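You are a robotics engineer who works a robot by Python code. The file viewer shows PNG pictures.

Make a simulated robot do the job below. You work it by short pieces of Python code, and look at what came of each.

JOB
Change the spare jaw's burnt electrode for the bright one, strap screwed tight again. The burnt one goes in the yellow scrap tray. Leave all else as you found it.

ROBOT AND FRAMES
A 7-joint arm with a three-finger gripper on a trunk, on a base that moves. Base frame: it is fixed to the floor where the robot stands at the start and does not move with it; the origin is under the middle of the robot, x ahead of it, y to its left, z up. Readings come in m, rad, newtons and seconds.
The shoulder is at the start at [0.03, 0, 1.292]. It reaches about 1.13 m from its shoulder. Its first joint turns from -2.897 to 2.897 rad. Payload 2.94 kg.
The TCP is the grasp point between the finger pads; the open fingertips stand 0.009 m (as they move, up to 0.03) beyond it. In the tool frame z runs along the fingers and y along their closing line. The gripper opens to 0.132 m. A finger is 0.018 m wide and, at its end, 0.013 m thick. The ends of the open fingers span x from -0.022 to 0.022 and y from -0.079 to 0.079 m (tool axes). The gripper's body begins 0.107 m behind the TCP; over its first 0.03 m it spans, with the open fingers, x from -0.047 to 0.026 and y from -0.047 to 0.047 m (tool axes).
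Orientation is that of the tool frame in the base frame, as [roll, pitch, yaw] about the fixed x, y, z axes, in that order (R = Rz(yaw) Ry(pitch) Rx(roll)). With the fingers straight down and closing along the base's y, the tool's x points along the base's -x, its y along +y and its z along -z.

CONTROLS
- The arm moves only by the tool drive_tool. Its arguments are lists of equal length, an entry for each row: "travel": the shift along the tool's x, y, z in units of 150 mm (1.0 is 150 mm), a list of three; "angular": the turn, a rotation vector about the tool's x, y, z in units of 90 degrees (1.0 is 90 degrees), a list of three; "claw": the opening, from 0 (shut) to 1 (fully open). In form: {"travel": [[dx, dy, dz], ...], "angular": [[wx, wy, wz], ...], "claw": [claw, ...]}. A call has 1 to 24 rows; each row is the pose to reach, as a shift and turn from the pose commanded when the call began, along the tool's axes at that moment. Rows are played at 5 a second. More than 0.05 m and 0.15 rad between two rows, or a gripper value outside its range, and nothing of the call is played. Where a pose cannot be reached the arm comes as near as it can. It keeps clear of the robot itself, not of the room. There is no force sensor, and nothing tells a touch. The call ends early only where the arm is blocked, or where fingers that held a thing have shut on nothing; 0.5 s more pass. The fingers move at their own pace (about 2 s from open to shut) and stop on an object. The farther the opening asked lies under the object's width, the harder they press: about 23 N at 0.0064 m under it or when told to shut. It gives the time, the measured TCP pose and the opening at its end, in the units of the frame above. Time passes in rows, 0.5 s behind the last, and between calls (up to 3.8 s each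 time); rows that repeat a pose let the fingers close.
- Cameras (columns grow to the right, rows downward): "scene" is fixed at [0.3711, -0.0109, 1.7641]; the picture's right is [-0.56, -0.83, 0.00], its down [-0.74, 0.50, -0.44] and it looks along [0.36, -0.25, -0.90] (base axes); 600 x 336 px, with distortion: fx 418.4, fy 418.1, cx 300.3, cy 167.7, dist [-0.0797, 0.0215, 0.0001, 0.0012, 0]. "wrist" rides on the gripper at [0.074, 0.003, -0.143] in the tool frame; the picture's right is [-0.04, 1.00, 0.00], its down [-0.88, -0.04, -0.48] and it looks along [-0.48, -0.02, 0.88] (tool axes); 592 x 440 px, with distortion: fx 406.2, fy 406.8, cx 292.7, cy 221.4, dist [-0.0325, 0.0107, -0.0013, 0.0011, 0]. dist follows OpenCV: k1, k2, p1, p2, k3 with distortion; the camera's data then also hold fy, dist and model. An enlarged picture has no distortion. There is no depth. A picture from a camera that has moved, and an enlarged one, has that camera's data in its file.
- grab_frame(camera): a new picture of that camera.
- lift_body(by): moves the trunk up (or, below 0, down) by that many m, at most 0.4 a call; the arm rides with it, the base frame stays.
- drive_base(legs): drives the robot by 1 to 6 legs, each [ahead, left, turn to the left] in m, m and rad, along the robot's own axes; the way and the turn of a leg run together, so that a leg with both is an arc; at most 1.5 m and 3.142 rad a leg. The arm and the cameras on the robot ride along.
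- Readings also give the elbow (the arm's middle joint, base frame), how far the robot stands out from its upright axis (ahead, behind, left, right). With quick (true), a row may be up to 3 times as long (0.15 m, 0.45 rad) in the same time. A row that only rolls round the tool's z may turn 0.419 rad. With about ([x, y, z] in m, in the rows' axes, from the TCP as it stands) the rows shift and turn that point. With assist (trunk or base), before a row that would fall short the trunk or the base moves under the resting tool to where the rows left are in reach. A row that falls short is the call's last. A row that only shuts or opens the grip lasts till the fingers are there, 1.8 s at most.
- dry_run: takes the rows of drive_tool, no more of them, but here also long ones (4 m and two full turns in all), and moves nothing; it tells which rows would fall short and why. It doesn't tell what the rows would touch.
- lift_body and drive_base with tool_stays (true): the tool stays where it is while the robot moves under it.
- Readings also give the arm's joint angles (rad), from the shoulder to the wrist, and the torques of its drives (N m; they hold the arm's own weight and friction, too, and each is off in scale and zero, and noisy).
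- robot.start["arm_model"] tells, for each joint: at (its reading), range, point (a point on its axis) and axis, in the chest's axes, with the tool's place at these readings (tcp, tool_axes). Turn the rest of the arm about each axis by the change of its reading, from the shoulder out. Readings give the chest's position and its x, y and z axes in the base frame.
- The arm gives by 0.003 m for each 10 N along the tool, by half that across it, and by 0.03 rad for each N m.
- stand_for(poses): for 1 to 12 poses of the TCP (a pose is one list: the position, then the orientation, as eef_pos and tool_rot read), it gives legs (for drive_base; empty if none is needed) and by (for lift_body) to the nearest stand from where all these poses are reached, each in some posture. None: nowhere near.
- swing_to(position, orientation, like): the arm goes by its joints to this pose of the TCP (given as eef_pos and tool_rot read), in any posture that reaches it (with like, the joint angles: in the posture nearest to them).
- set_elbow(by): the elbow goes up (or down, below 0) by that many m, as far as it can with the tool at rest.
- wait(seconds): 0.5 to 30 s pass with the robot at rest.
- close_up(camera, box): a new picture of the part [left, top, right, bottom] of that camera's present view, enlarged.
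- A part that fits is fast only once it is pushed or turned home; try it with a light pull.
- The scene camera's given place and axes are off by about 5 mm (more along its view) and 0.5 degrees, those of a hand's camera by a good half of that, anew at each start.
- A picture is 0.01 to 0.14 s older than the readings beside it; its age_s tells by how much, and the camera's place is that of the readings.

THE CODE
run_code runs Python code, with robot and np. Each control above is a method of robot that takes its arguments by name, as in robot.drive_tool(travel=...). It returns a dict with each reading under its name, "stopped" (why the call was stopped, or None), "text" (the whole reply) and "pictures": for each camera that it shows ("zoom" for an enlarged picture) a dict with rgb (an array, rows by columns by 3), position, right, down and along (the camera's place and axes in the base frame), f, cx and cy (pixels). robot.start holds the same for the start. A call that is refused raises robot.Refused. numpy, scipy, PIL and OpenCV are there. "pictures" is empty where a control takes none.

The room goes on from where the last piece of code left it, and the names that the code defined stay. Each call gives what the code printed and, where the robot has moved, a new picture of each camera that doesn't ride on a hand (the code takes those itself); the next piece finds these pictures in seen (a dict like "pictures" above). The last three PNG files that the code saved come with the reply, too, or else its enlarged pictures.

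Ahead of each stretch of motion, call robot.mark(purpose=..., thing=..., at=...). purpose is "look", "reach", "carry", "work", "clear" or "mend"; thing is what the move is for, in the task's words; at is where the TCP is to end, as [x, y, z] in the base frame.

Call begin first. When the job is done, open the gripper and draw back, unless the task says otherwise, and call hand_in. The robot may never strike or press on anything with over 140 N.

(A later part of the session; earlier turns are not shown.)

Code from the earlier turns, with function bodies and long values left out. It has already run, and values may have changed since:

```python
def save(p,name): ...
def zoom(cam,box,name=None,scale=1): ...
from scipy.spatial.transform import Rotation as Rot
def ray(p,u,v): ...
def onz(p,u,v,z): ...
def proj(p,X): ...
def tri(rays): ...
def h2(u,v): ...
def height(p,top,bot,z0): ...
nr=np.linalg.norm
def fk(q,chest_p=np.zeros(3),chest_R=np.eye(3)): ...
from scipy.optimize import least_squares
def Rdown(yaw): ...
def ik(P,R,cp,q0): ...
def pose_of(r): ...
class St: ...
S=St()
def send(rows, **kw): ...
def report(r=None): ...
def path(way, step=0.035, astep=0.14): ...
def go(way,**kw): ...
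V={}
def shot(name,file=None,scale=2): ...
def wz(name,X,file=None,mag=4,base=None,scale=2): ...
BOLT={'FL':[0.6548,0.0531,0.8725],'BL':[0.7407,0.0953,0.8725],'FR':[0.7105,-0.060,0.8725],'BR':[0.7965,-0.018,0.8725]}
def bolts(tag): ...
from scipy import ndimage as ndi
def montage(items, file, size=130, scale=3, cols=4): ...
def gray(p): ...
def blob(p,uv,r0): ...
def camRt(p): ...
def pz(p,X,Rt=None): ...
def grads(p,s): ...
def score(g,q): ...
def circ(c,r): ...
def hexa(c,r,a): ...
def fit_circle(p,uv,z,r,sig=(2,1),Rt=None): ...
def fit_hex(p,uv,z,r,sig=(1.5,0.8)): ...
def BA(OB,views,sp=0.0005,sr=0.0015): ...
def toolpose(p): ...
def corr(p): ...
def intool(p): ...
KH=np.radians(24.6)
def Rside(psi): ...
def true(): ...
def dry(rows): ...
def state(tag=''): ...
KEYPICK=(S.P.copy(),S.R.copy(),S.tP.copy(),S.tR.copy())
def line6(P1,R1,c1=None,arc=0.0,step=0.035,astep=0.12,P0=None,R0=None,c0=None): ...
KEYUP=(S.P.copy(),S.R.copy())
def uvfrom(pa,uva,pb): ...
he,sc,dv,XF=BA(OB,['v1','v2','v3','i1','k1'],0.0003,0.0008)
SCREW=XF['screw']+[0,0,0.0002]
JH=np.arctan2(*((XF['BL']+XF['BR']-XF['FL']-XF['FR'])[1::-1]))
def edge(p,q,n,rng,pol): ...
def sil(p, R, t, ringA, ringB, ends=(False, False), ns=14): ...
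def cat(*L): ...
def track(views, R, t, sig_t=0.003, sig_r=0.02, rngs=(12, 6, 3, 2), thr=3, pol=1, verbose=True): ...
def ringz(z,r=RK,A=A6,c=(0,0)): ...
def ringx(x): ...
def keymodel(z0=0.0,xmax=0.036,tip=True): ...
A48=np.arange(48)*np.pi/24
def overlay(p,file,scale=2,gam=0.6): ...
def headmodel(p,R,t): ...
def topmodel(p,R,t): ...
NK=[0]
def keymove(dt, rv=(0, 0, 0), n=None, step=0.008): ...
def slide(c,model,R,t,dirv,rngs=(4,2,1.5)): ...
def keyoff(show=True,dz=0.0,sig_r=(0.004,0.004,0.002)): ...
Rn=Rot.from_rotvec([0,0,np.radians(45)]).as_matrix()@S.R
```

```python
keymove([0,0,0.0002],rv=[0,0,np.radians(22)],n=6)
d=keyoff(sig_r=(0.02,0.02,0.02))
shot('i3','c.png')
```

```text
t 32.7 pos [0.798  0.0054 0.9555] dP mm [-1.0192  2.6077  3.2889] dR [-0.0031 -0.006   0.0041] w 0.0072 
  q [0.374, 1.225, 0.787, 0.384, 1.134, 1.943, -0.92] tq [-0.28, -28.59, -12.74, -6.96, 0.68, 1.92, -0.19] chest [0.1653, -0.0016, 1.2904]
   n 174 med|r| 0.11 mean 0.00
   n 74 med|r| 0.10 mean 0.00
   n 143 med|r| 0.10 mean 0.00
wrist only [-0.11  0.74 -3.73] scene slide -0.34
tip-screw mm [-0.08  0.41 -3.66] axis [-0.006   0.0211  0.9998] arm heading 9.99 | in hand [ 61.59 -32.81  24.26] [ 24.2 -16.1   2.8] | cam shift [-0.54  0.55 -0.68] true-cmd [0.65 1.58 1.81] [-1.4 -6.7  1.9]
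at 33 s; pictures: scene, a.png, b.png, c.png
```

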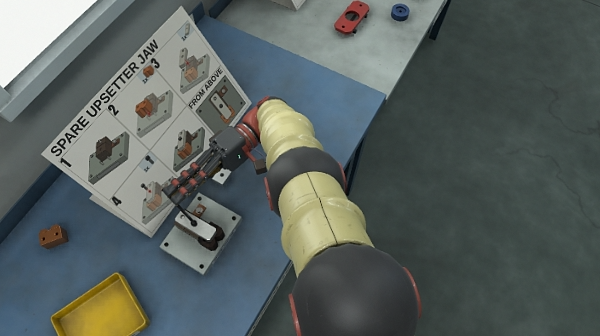

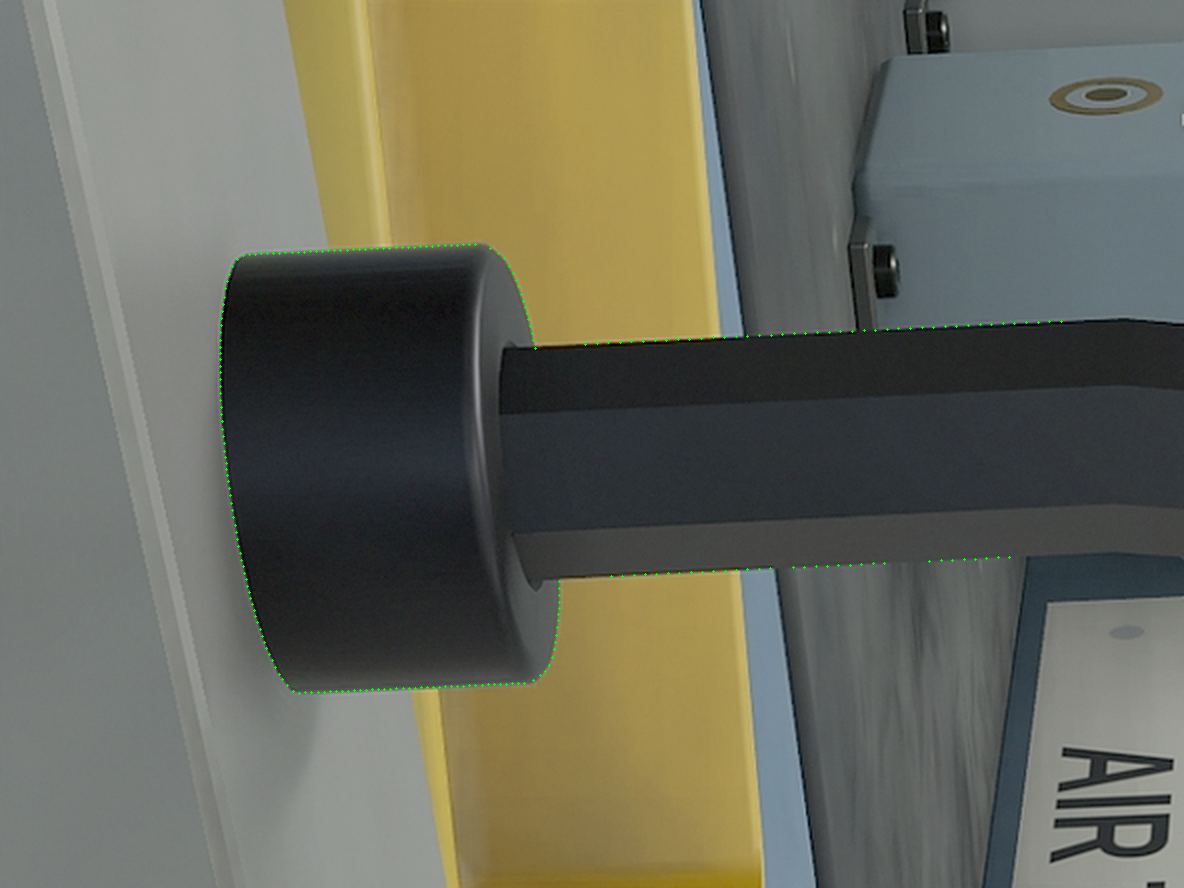

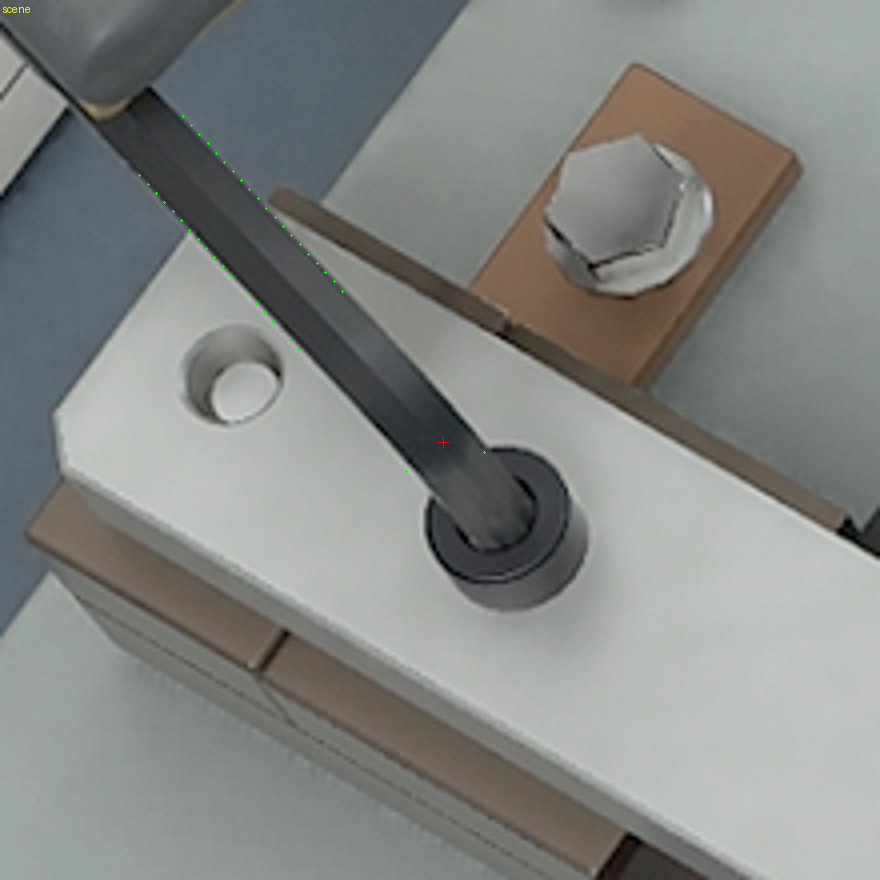

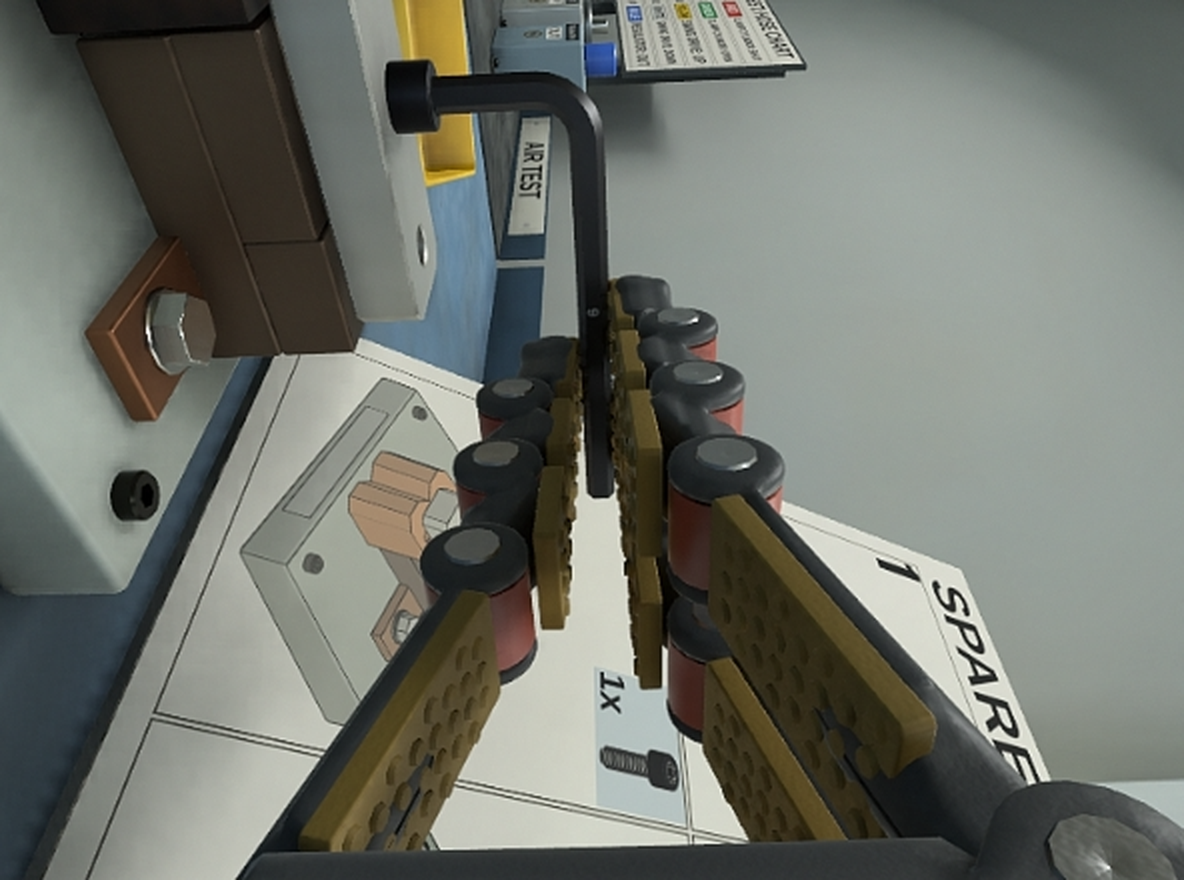

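```python
robot.mark(purpose='carry',thing='hex key',at=KEYPICK[2].tolist())
rows=line6(S.P+[0,-0.0002,0.006],S.R,step=0.003); rows+=line6(rows[-1][0]+[0,0,0.026],S.R,P0=rows[-1][0],step=0.015)
send(rows); report()
d=keyoff(show=False,sig_r=(0.01,0.01,0.01))
c=corr(V['sc_key%d'%NK[0]]); a=corr(V['key%ds'%NK[0]]); a.pop('_pts',None); c.pop('_pts',None); c0=corr(V['sc_i1']); c0.pop('_pts',None)
montage([(c0,pz(c0,SCREW)[0],'before'),(c,pz(c,SCREW)[0],'now')],'b.png',size=60,scale=9,cols=2); overlay(a,'a.png')
```

```text
t 34.2 pos [0.7976 0.0053 0.989 ] dP mm [-1.4192  2.7077  4.7889] dR [ 0.0021 -0.001   0.0021] w 0.0072 
  q [0.374, 1.129, 0.852, 0.403, 1.143, 1.948, -0.901] tq [-0.45, -31.02, -15.06, -8.27, 1.72, 1.59, -0.32] chest [0.1636, -0.0026, 1.2942]
wrist only [-0.93  0.58 29.14] scene slide -0.11
tip-screw mm [-0.92  0.47 29.16] axis [-0.0062  0.0278  0.9996] arm heading 9.76 | in hand [ 61.53 -32.93  24.09] [ 31.6 -19.8   1.3] | cam shift [0.32 0.32 0.33] true-cmd [-0.17  1.75  2.63] [-1.1 -4.1  1.8]
at 34 s; pictures: scene, b.png, a.png
```

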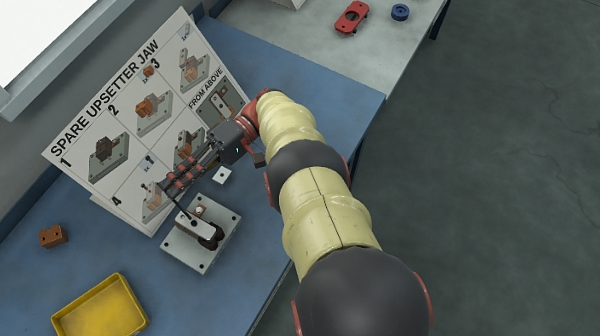

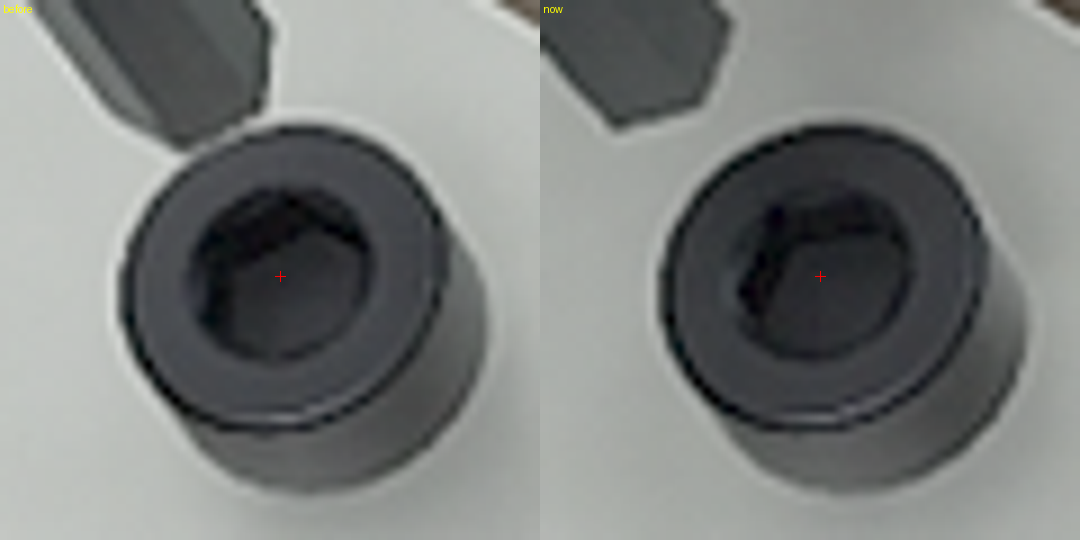

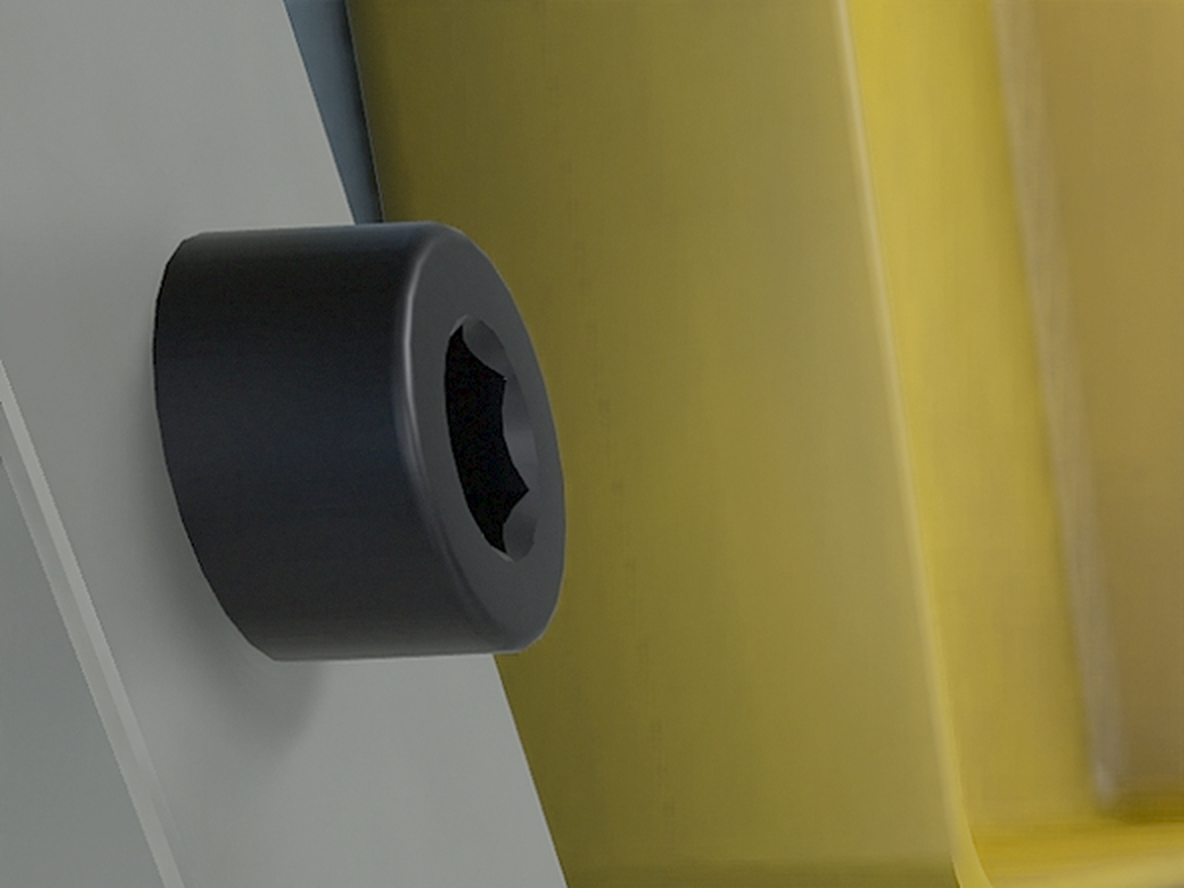

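```python
def chain(way,**kw):
    rows=[];P0,R0,c0=S.P.copy(),S.R.copy(),S.claw
    for w in way:
        P,R,c=w[:3]; k=dict(kw); k.update(w[3] if len(w)>3 else {})
        rows+=line6(np.array(P,float),R0 if R is None else R,c,P0=P0,R0=R0,c0=c0,**k); P0,R0,c0=rows[-1]
    return rows
rows=chain([(KEYUP[0],KEYUP[1],0,dict(arc=0.02)),(KEYPICK[0]+[0,0,0.012],KEYPICK[1],0,dict(step=0.025)),(KEYPICK[0]+[0,0,0.001],None,0,dict(step=0.006))])
print(len(rows)); dry(rows[:24])
send(rows); report(); state(); S.yaw=np.pi+KH
shot('k6','a.png')
```

```text
19
every row is in reach
t 38.4 pos [0.5088 0.2726 0.8789] dP mm [-0.2542  4.3232  3.1   ] dR [ 0.0021  0.0023 -0.0018] w 0.0072 
  q [-0.698, -0.019, 1.417, 1.358, 0.016, 0.379, 0.257] tq [1.03, -15.68, -14.27, -6.49, 0.06, -0.56, -0.4] chest [0.1594, 0.0034, 1.2941]
 true [0.5106 0.2733 0.8763] true-cmd mm [1.54 4.98 0.51] rot vs cmd [ 4.5  0.1 -0.8] z axis [-0.0001  0.0075 -1.    ] x heading -155.56
at 38 s; pictures: scene, a.png
```

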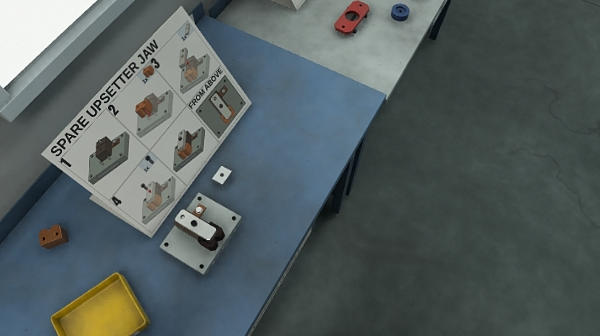

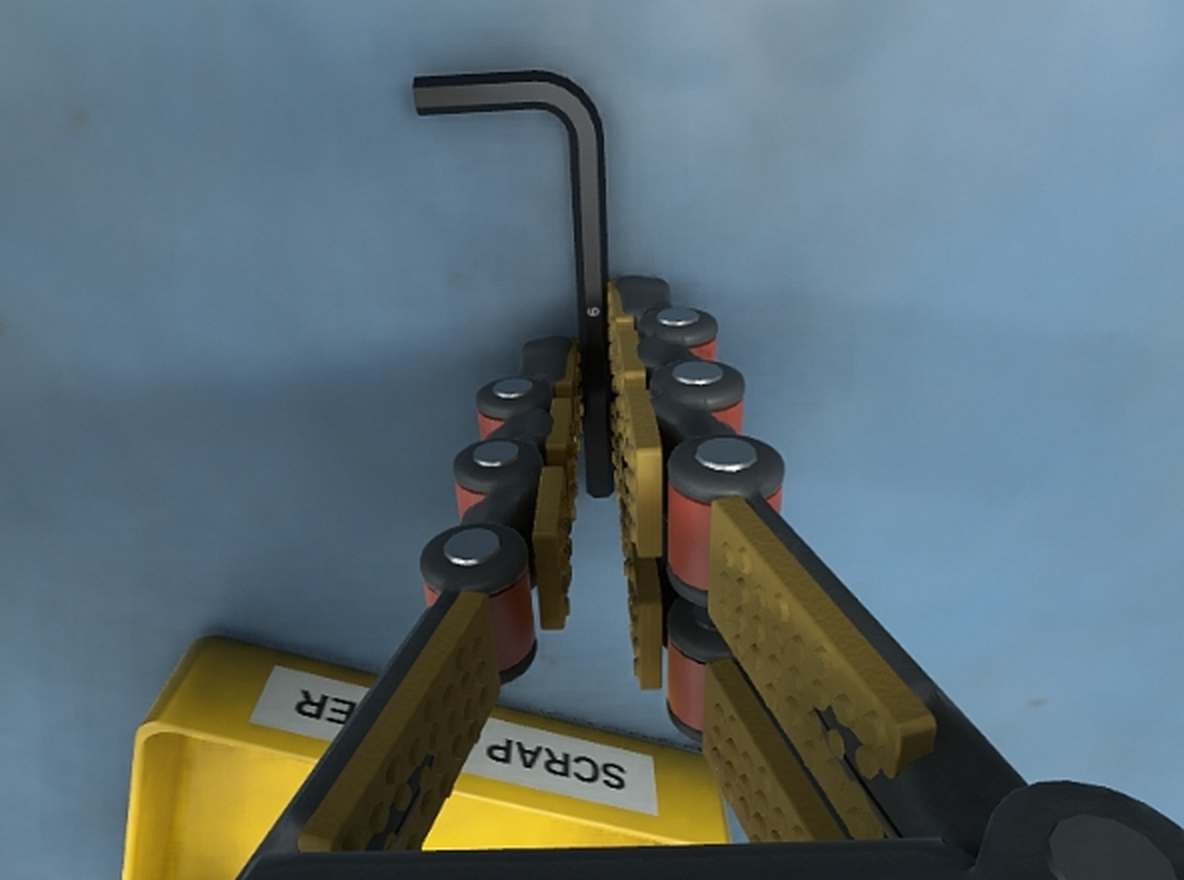

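```python
robot.mark(purpose='clear',thing='hex key',at=(S.P+[0,0,0.05]).tolist())
S.tilt=Rot.from_rotvec([0.003,0.004,0]).as_matrix()
send([(S.P.copy(),S.R.copy(),0.11)]+line6(S.P+[0,0,0.05],S.R,0.16,c0=0.11,step=0.02)); report()
shot('k7','a.png')
robot.mark(purpose='reach',thing='strap screw',at=[0.7349,0.0159,0.948])
S.off=np.array([-0.0005,0.0012,0.003])
Y0=np.pi-2.88
go([(np.array([0.58,0.19,0.975]),np.pi-0.6,0.17),(np.array([SCREW[0]-0.012,SCREW[1]+0.012,0.970])-S.off,Y0+0.25,0.17),(np.array([SCREW[0],SCREW[1],0.961])-S.off,Y0,0.17)],astep=0.147)
state()
def headoff(top,file=None,sig_t=0.001,sig_r=1e-4,tag=None):
    NK[0]+=1; n=tag or 'hd%d'%NK[0]
    w=robot.grab_frame(camera='wrist')['pictures']['wrist']; P,Rt=toolpose(w)
    a=corr(wz(n,proj(corr(w),top)[0],mag=6,base=w))
    R,t=track([(a,headmodel)],np.eye(3),top,sig_t=sig_t,sig_r=sig_r,rngs=(25,15,8,3,2),thr=5)
    print('head world',t,'in tool mm',(Rt.T@(t-P)*1e3).round(2),'world-offset from TCP',((t-P)*1e3).round(2))
    if file: overlay(a,file)
    return t,P,Rt
t,P,Rt=headoff(SCREW,'b.png'); shot('s1','c.png'); bolts('s1')
```

```text
t 41.5 pos [0.5081 0.2708 0.9266] dP mm [-0.9542  2.5232  0.8   ] dR [-0.0024 -0.0052  0.0002] w 0.0213 
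  q [-0.702, -0.127, 1.365, 1.447, -0.005, 0.447, 0.278] tq [0.49, -16.12, -15.38, -6.66, 0.03, -0.32, -0.32] chest [0.1593, 0.0035, 1.294]
t 46.9 pos [0.7349 0.0163 0.9621] dP mm [-0.4624  1.6011  4.1   ] dR [-0.0022 -0.0007 -0.0026] w 0.0213 
  q [-0.028, 0.162, 1.124, 1.211, 0.005, 0.644, 2.904] tq [-0.35, -21.84, -17.14, -8.37, -0.02, -0.37, -0.28] chest [0.1613, 0.0009, 1.2939]
 true [0.7338 0.0157 0.9613] true-cmd mm [-1.55  1.03  3.28] rot vs cmd [-1.3  1.6 -1.7] z axis [-0.0056  0.0017 -1.    ] x heading 14.89
   n 50 med|r| 0.35 mean 0.06
head world [0.734  0.0164 0.9236] in tool mm [ 0.59 -0.49 37.72] world-offset from TCP [  0.23   0.69 -37.72]
at 47 s; pictures: scene, a.png, b.png, c.png
```

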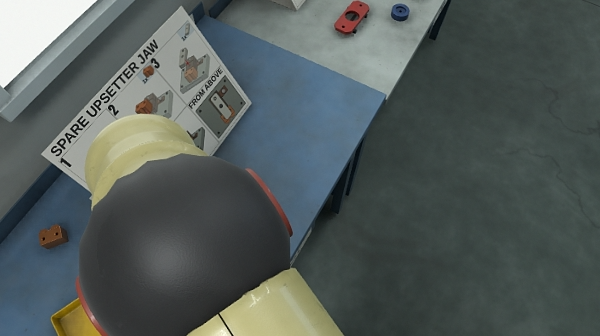

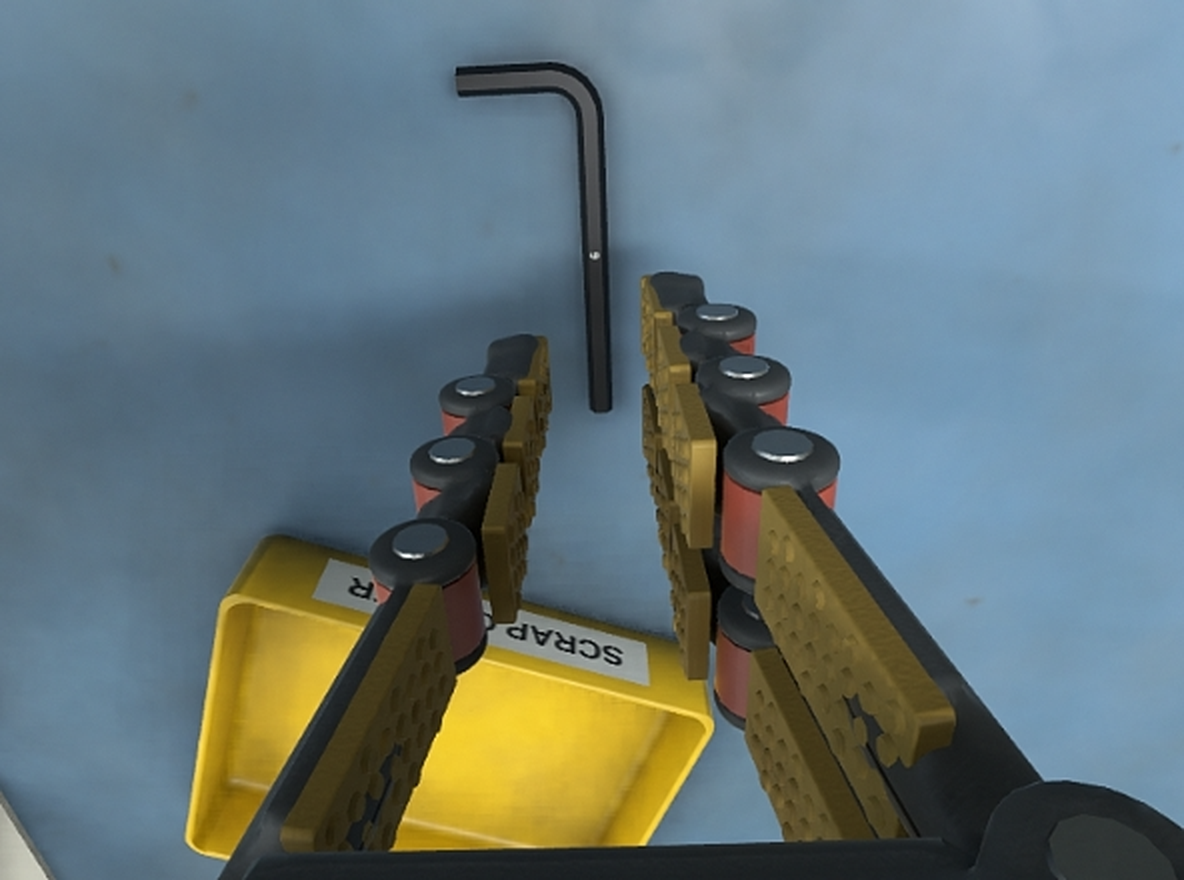

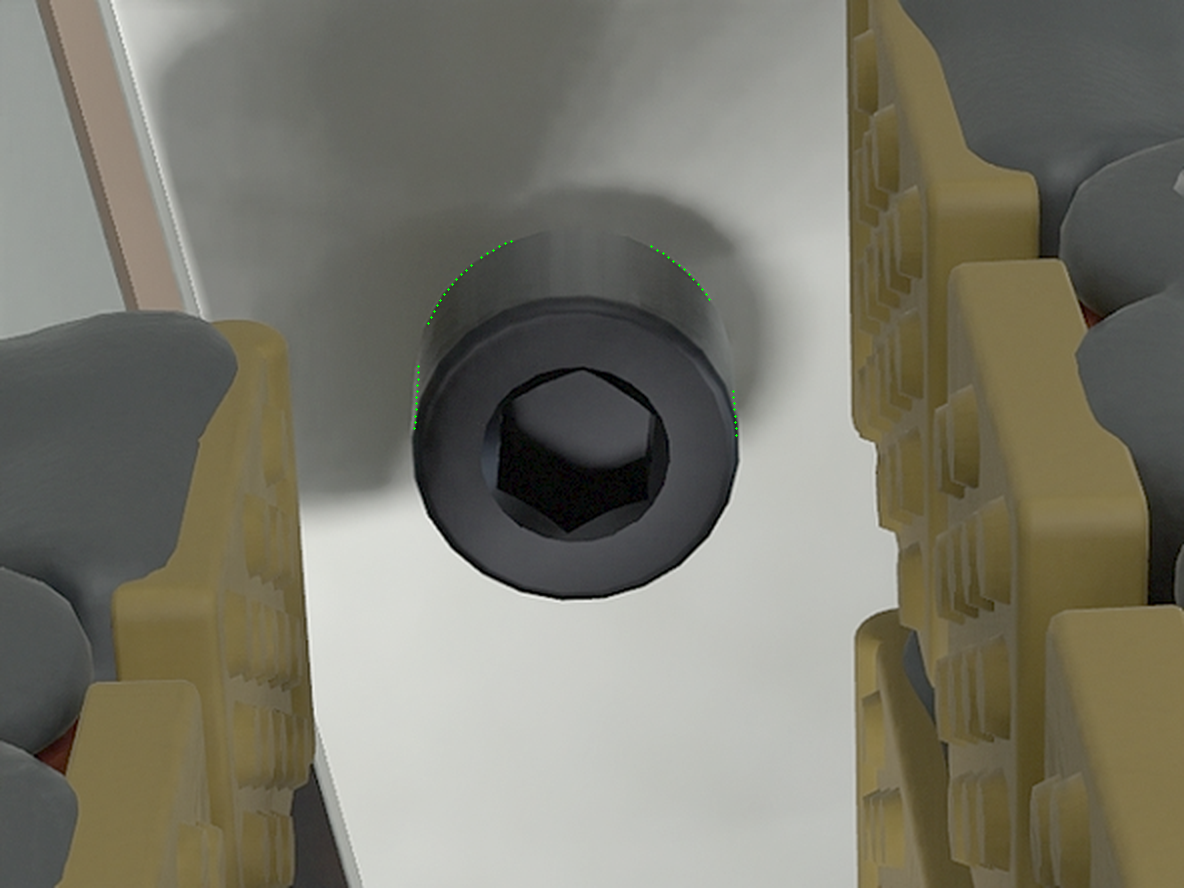

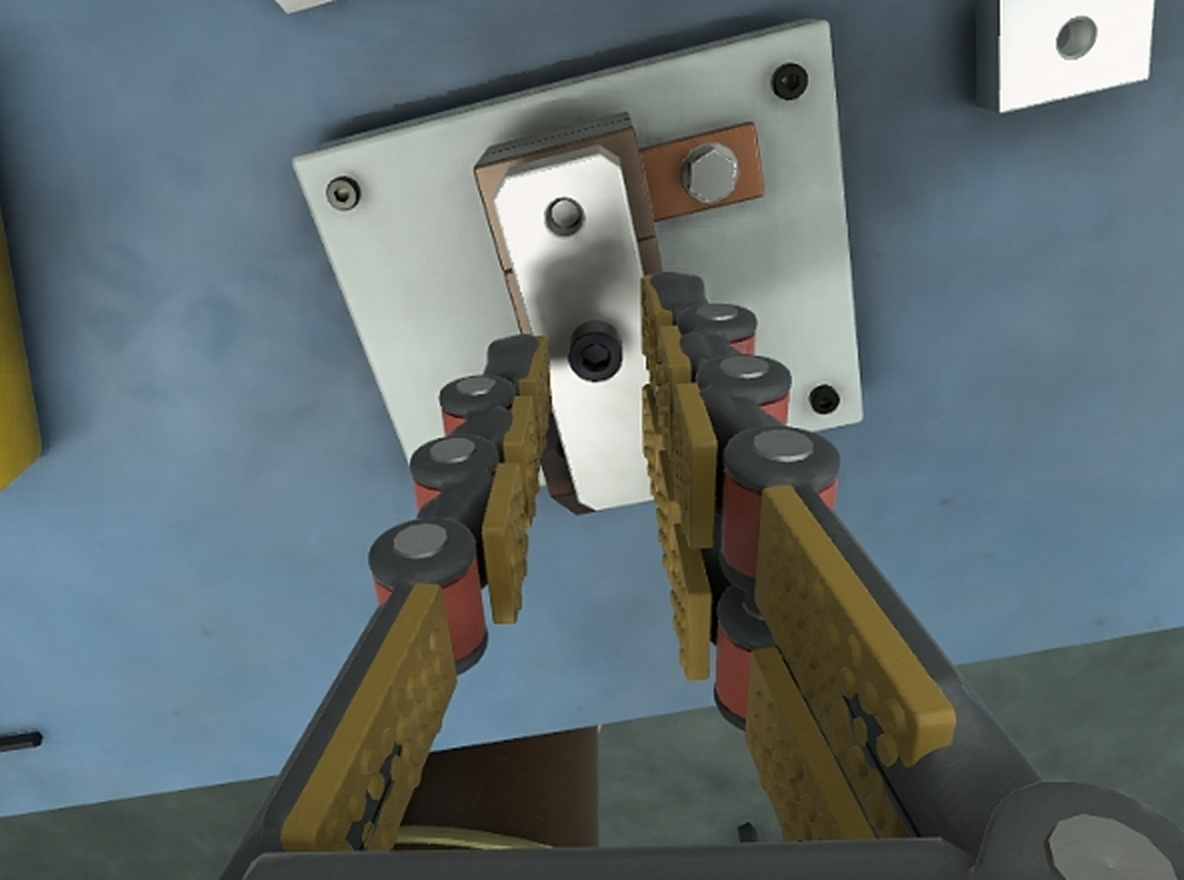

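```python
def headmodel(p,R,t): return sil(p,R,t,ringz(-0.008,0.0065,A48),np.vstack([ringz(-0.0005,0.0065,A48),ringz(-0.00005,0.0062,A48)]),(True,True))
def search(p,curves,rng=30,s=1.0):
    g=grads(p,s); M=[];T=[]
    for X in curves:
        q=pz(p,X); m=(q[1:]+q[:-1])/2; t=q[1:]-q[:-1]; M.append(m); T.append(t/(nr(t,axis=1)[:,None]+1e-9))
    M=np.vstack(M);T=np.vstack(T)
    def sc_(D):
        Q=M[None]+D[:,None]; gx=ndi.map_coordinates(g[0],[Q[...,1],Q[...,0]],order=1); gy=ndi.map_coordinates(g[1],[Q[...,1],Q[...,0]],order=1)
        a=np.abs(gx*T[:,1]-gy*T[:,0]); b=np.abs(gx*T[:,0]+gy*T[:,1]); return (np.sqrt(a)-0.5*np.sqrt(b)).mean(1)
    D=np.mgrid[-rng:rng+1,-rng:rng+1].reshape(2,-1).T.astype(float); v=sc_(D); d=D[v.argmax()]
    D=d+np.mgrid[-10:11,-10:11].reshape(2,-1).T*0.1; v=sc_(D); d=D[v.argmax()]; p['_pts']=(M+d)[::3]
    return d,v.max()
def feat(k):
    X=XF[k]
    if k in BOLT: return [hexa(X,0.00227,JH),circ(X,0.0041),circ(X-[0,0,0.0005],0.0046)]
    return [circ(X,FR_[k])]
FR_={'holder':0.00535}
def localize(keys=('FL','FR','BL','BR','holder'),file=None,minsc=0.28,verbose=True):
    NK[0]+=1; n='loc%d'%NK[0]
    w=shot(n); wc=corr(w); P,Rt=toolpose(w); ob=[]; items=[]
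    for k in keys:
        if np.dot(XF[k]-wc['position'],wc['along'])<0.05: continue
        u,v=proj(wc,XF[k])[0]
        if not(8<u<584 and 8<v<415): continue
        p=corr(wz(n+k,[u,v],mag=6,base=w)); d,s=search(p,feat(k)); uv=pz(p,XF[k])[0]+d
        items.append((p,uv,'%s %.2f'%(k,s)))
        if s>minsc: ob.append((p,k,uv)); OBX[(n+k,k)]=uv
    if file: montage(items,file,size=150,scale=2,cols=4)
    def cam(p,x):
        R,t=camRt(p); dR=Rot.from_rotvec(x[3:]).as_matrix(); return dR@R,P+x[:3]+dR@(t-P)
    def f(x):
        r=np.concatenate([(pz(p,XF[k],cam(p,x))[0]-uv)/0.6 for p,k,uv in ob]) if ob else np.zeros(0)
        return np.r_[np.sign(r)*np.sqrt(2*(np.sqrt(1+r*r)-1)),x[:3]/0.0008,x[3:]/0.0012]
    s=least_squares(f,np.zeros(6),x_scale=1e-3); x=s.x
    S.tP=P+x[:3]; S.tR=Rot.from_rotvec(x[3:]).as_matrix()@Rt
    def fix(p):
        q=corr(p); R,t=cam(q,x); q['right'],q['down'],q['along']=R.T; q['position']=t; return q
    S.fix=fix; FIX[n]=fix; S.off=S.tP-S.P
    if verbose: print(n,[i[2] for i in items],'res',np.array([nr(pz(p,XF[k],cam(p,x))[0]-uv) for p,k,uv in ob]).round(1),'corr',(x*1e3).round(2),'\n  TCP',S.tP,'off',(S.off*1e3).round(2),'z axis',S.tR[:,2],'yaw %.2f'%np.degrees(np.arctan2(S.tR[1,0],S.tR[0,0])))
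OBX={};FIX={}
localize(file='a.png')
def head(top,file=None,sig_t=(0.0002,0.0002,0.002),sig_r=1e-4):
    NK[0]+=1; w=robot.grab_frame(camera='wrist')['pictures']['wrist']
    a=S.fix(wz('hd%d'%NK[0],proj(S.fix(w),top)[0],mag=6,base=w))
    d,s=search(a,[circ(top,0.00372),circ(top-[0,0,0.0003],0.0065)],rng=40); uv=pz(a,top)[0]+d
    o,dr=ray(a,*uv); k=np.dot(top[:2]-o[:2],dr[:2])/np.dot(dr[:2],dr[:2]); X=o+k*dr
    g=grads(a,0.9); angs=np.arange(0,60,0.5); v=[score(g,pz(a,hexa(X-[0,0,0.0006],0.00353,np.radians(t)))) for t in angs]; an=angs[int(np.argmax(v))]
    a['_pts']=np.vstack([a['_pts'],pz(a,hexa(X-[0,0,0.0006],0.00353,np.radians(an)))[::4]])
    print('head top - seated mm',((X-SCREW)*1e3).round(2),'hex',an,'in tool',(S.tR.T@(X-S.tP)*1e3).round(2),'score %.2f'%s)
    if file: overlay(a,file)
    return X,an
head(SCREW,'b.png')
```

```text
loc11 ['FL 0.15', 'FR 0.59', 'BL 0.86', 'BR 0.53', 'holder 1.22'] res [0.3 0.1 0.4 0.2] corr [ 0.26 -0.64 -0.38  0.12 -0.41  1.18] 
  TCP [0.7341 0.0151 0.9609] off [-1.29  0.39  2.9 ] z axis [-0.0052  0.0018 -1.    ] yaw 14.96
head top - seated mm [-0.    0.02  0.23] hex 7.5 in tool [ 1.14 -0.48 35.97] score 1.01
at 47 s; pictures: a.png, b.png
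```

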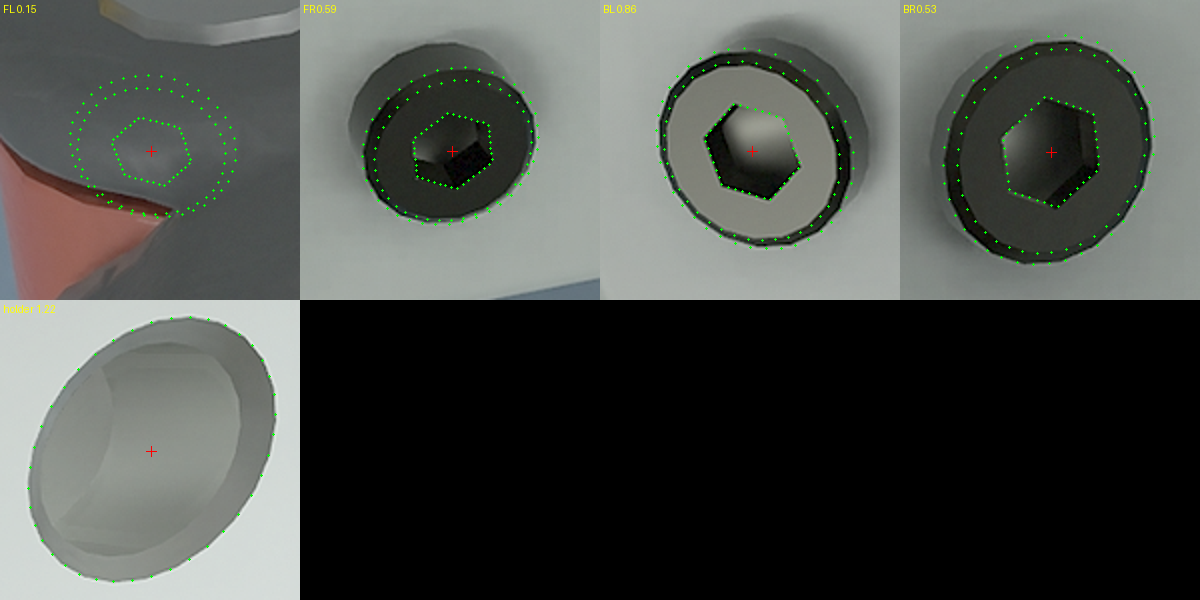

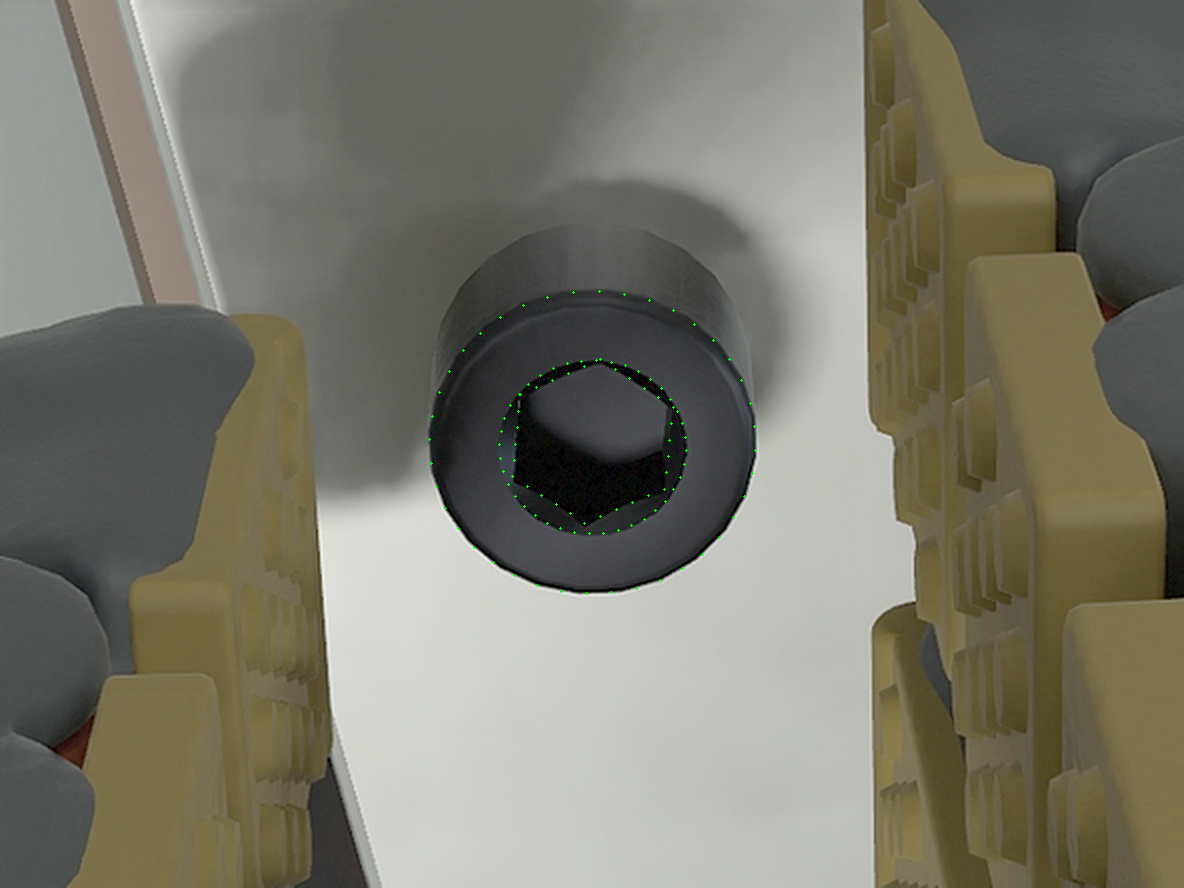

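```python
def feat(k):
    X=XF[k]
    if k in BOLT: return [hexa(X,0.00225,JH),circ(X,0.00385),circ(X-[0,0,0.0006],0.00445)]
    return [circ(X,FR_[k])]
S.tilt=Rot.from_rotvec([0.002,0.0005,0]).as_matrix()
ZG=0.9482
go([(np.array([SCREW[0],SCREW[1],ZG])-S.off,None,0.16,0.007)])
localize(); head(SCREW,'a.png')
go([(S.P,None,0.0)])
localize(); head(SCREW,'b.png'); shot('s2','c.png')
```

```text
t 47.9 pos [0.734  0.0178 0.9484] dP mm [-2.1547  2.2958  3.0951] dR [-0.0033  0.0022 -0.0016] w 0.0213 
  q [-0.03, 0.187, 1.129, 1.199, 0.003, 0.625, 2.906] tq [0.5, -21.98, -17.07, -8.13, 0.1, -0.39, -0.36] chest [0.1614, 0.001, 1.2939]
loc13 ['FL 0.13', 'FR 0.69', 'BL 1.02', 'BR 0.68', 'holder 1.23'] res [0.2 0.1 0.4 0.3] corr [-0.4   0.07 -1.02 -0.43 -0.32 -0.11] 
  TCP [0.7346 0.0165 0.9483] off [-1.51  0.99  3.  ] z axis [-0.0047  0.0021 -1.    ] yaw 15.06
head top - seated mm [ 0.01 -0.06  0.13] hex 8.0 in tool [ 0.14  0.77 23.47] score 1.03
t 48.8 pos [0.7345 0.0173 0.9485] dP mm [-1.6547  1.7958  3.1951] dR [-0.0052 -0.0024  0.0014] w 0.0117 
  q [-0.033, 0.183, 1.131, 1.203, -0.009, 0.618, 2.92] tq [-1.46, -21.79, -17.52, -8.46, 0.44, -0.13, -0.33] chest [0.1615, 0.0005, 1.2939]
loc15 ['FL 0.70', 'FR 0.72', 'BL 1.16', 'BR 0.78', 'holder 1.15'] res [0.6 0.4 0.5 0.3 0.2] corr [ 0.41  0.55  1.01 -0.55 -0.52  1.15] 
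  TCP [0.735  0.016  0.9485] off [-1.19  0.49  3.17] z axis [ 0.002  -0.0048 -1.    ] yaw 15.07
head top - seated mm [ 0.01 -0.04  0.06] hex 4.5 in tool [-0.14 -0.01 23.72] score 0.74
at 49 s; pictures: scene, a.png, b.png, c.png
```

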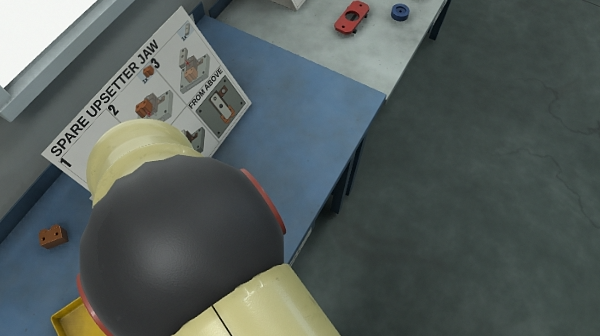

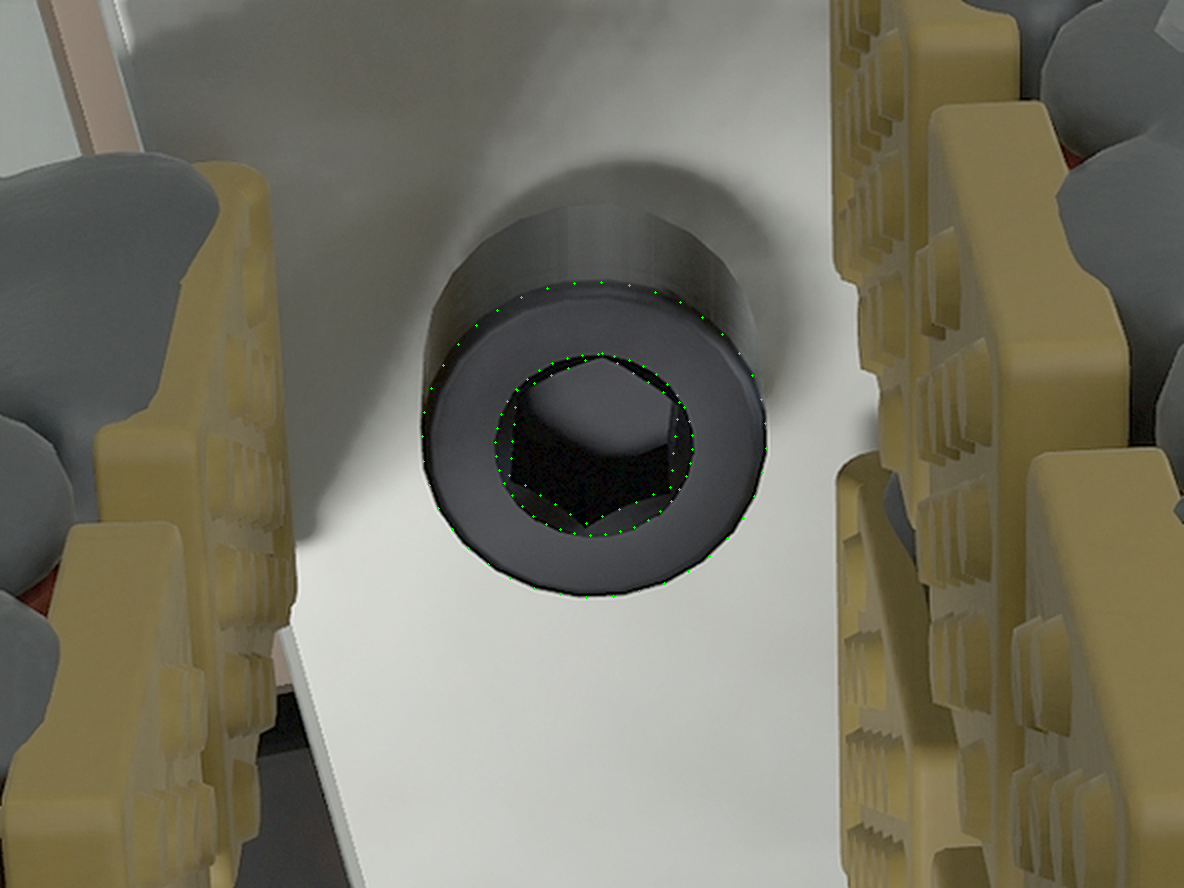

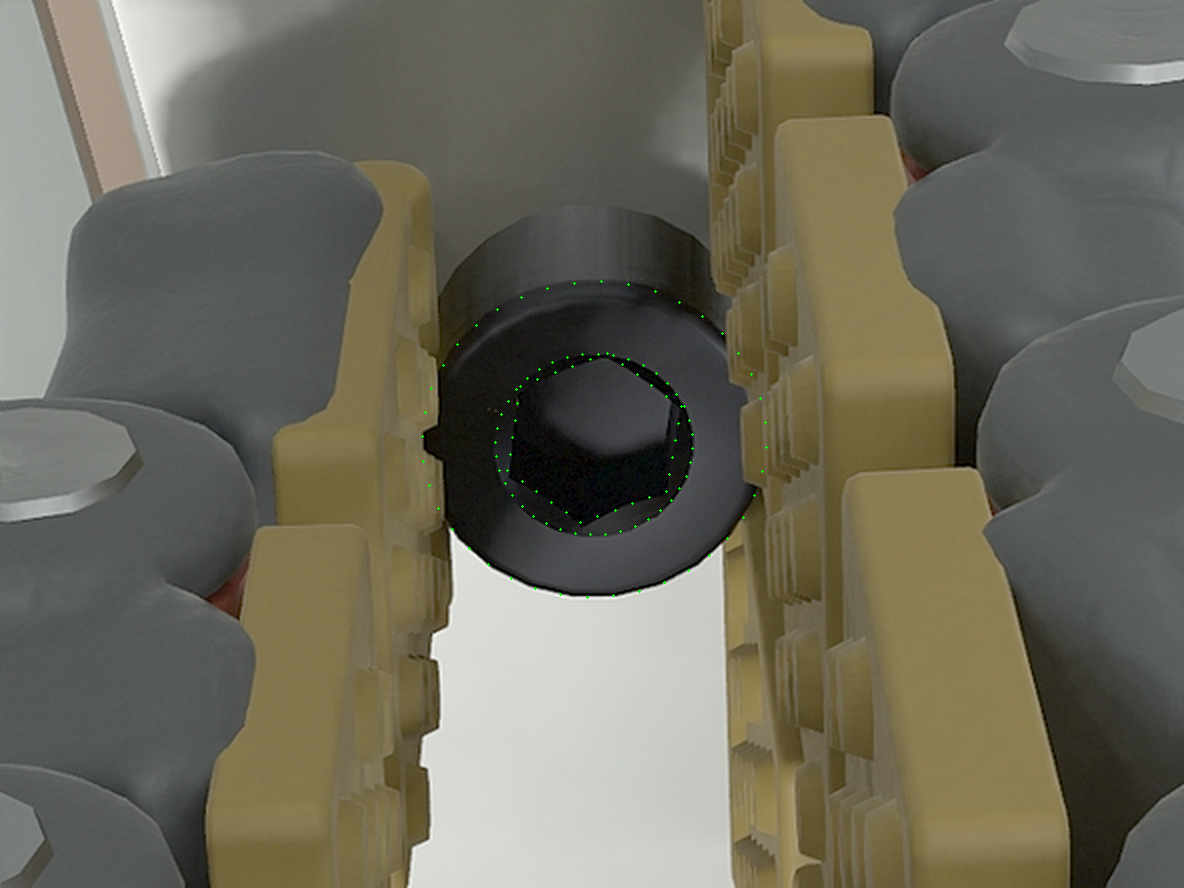

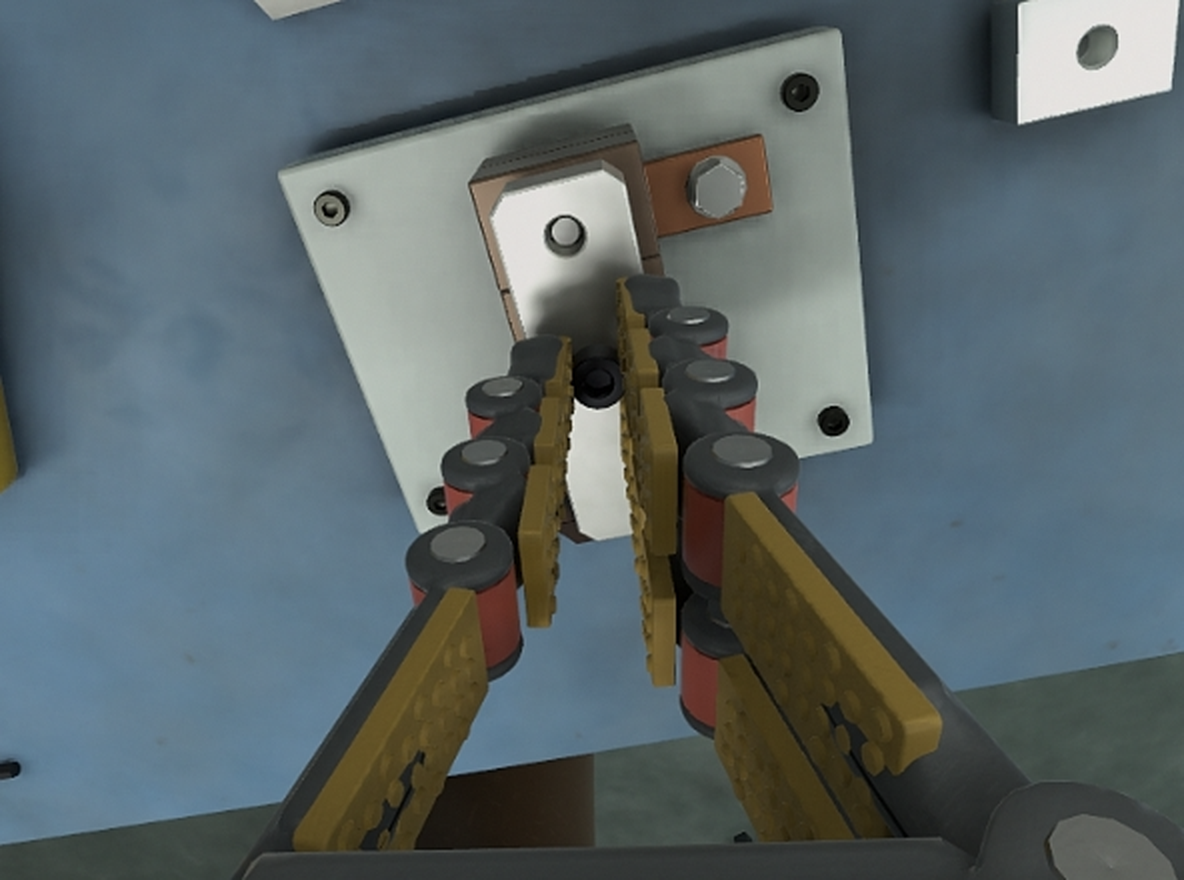

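```python
def spin(ang,dP=(0,0,0),pre=None,post=None,astep=0.40,tail=None):
    # pre: opening first; post: opening at the end; tail: extra shift after the turn
    dP=np.array(dP,float); n=int(np.ceil(abs(ang)/astep)); c=S.claw if pre is None else pre
    rows=([(0*dP,0,c)] if pre is not None else [])+[(dP*s,ang*s,c) for s in np.linspace(0,1,n+1)[1:]]
    if tail is not None: dP=dP+np.array(tail); rows.append((dP,ang,c))
    if post is not None: c=post; rows.append((dP,ang,c))
    out=robot.drive_tool(travel=[(S.R.T@p/0.15).tolist() for p,a,k in rows],angular=[[0,0,float(-a/(np.pi/2))] for p,a,k in rows],claw=[float(k) for p,a,k in rows])
    S.P=S.P+dP; S.R=S.R@Rot.from_rotvec([0,0,-ang]).as_matrix(); S.yaw+=ang; S.claw=c; S.last=out
    S.log.append((S.P.copy(),S.R.copy(),{k:v for k,v in out.items() if k!='pictures'}))
    if out['stopped']: print('STOPPED',out['text'])
    report(); return out
robot.mark(purpose='work',thing='strap screw',at=[0.7349,0.0159,0.953])
TURN=5.76
spin(TURN,[0.0001,-0.0005,0.00125*TURN/(2*np.pi)])
localize(); head(SCREW+[0,0,0.0012],'b.png'); shot('s3','c.png')
```

```text
t 52.3 pos [0.7353 0.0167 0.9497] dP mm [-0.9547  1.6958  3.2492] dR [-0.0057 -0.0006  0.0066] w 0.0114 
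  q [-0.033, 0.223, 1.038, 1.276, -0.009, 0.599, -2.847] tq [-2.59, -21.39, -16.63, -8.07, 0.89, -0.55, -0.25] chest [0.1616, 0.0011, 1.2909]
loc17 ['FL 0.56', 'FR 0.67', 'BL 0.98'] res [1.1 0.4 0.4] corr [-0.32 -0.33  0.78  0.14  0.21  0.47] 
  TCP [0.7347 0.0163 0.9494] off [-1.57  1.25  2.97] z axis [ 0.0008 -0.0044 -1.    ] yaw -14.63
head top - seated mm [0.01 0.04 1.21] hex 32.5 in tool [ 0.22  0.16 23.51] score 0.94
at 52 s; pictures: scene, b.png, c.png
```

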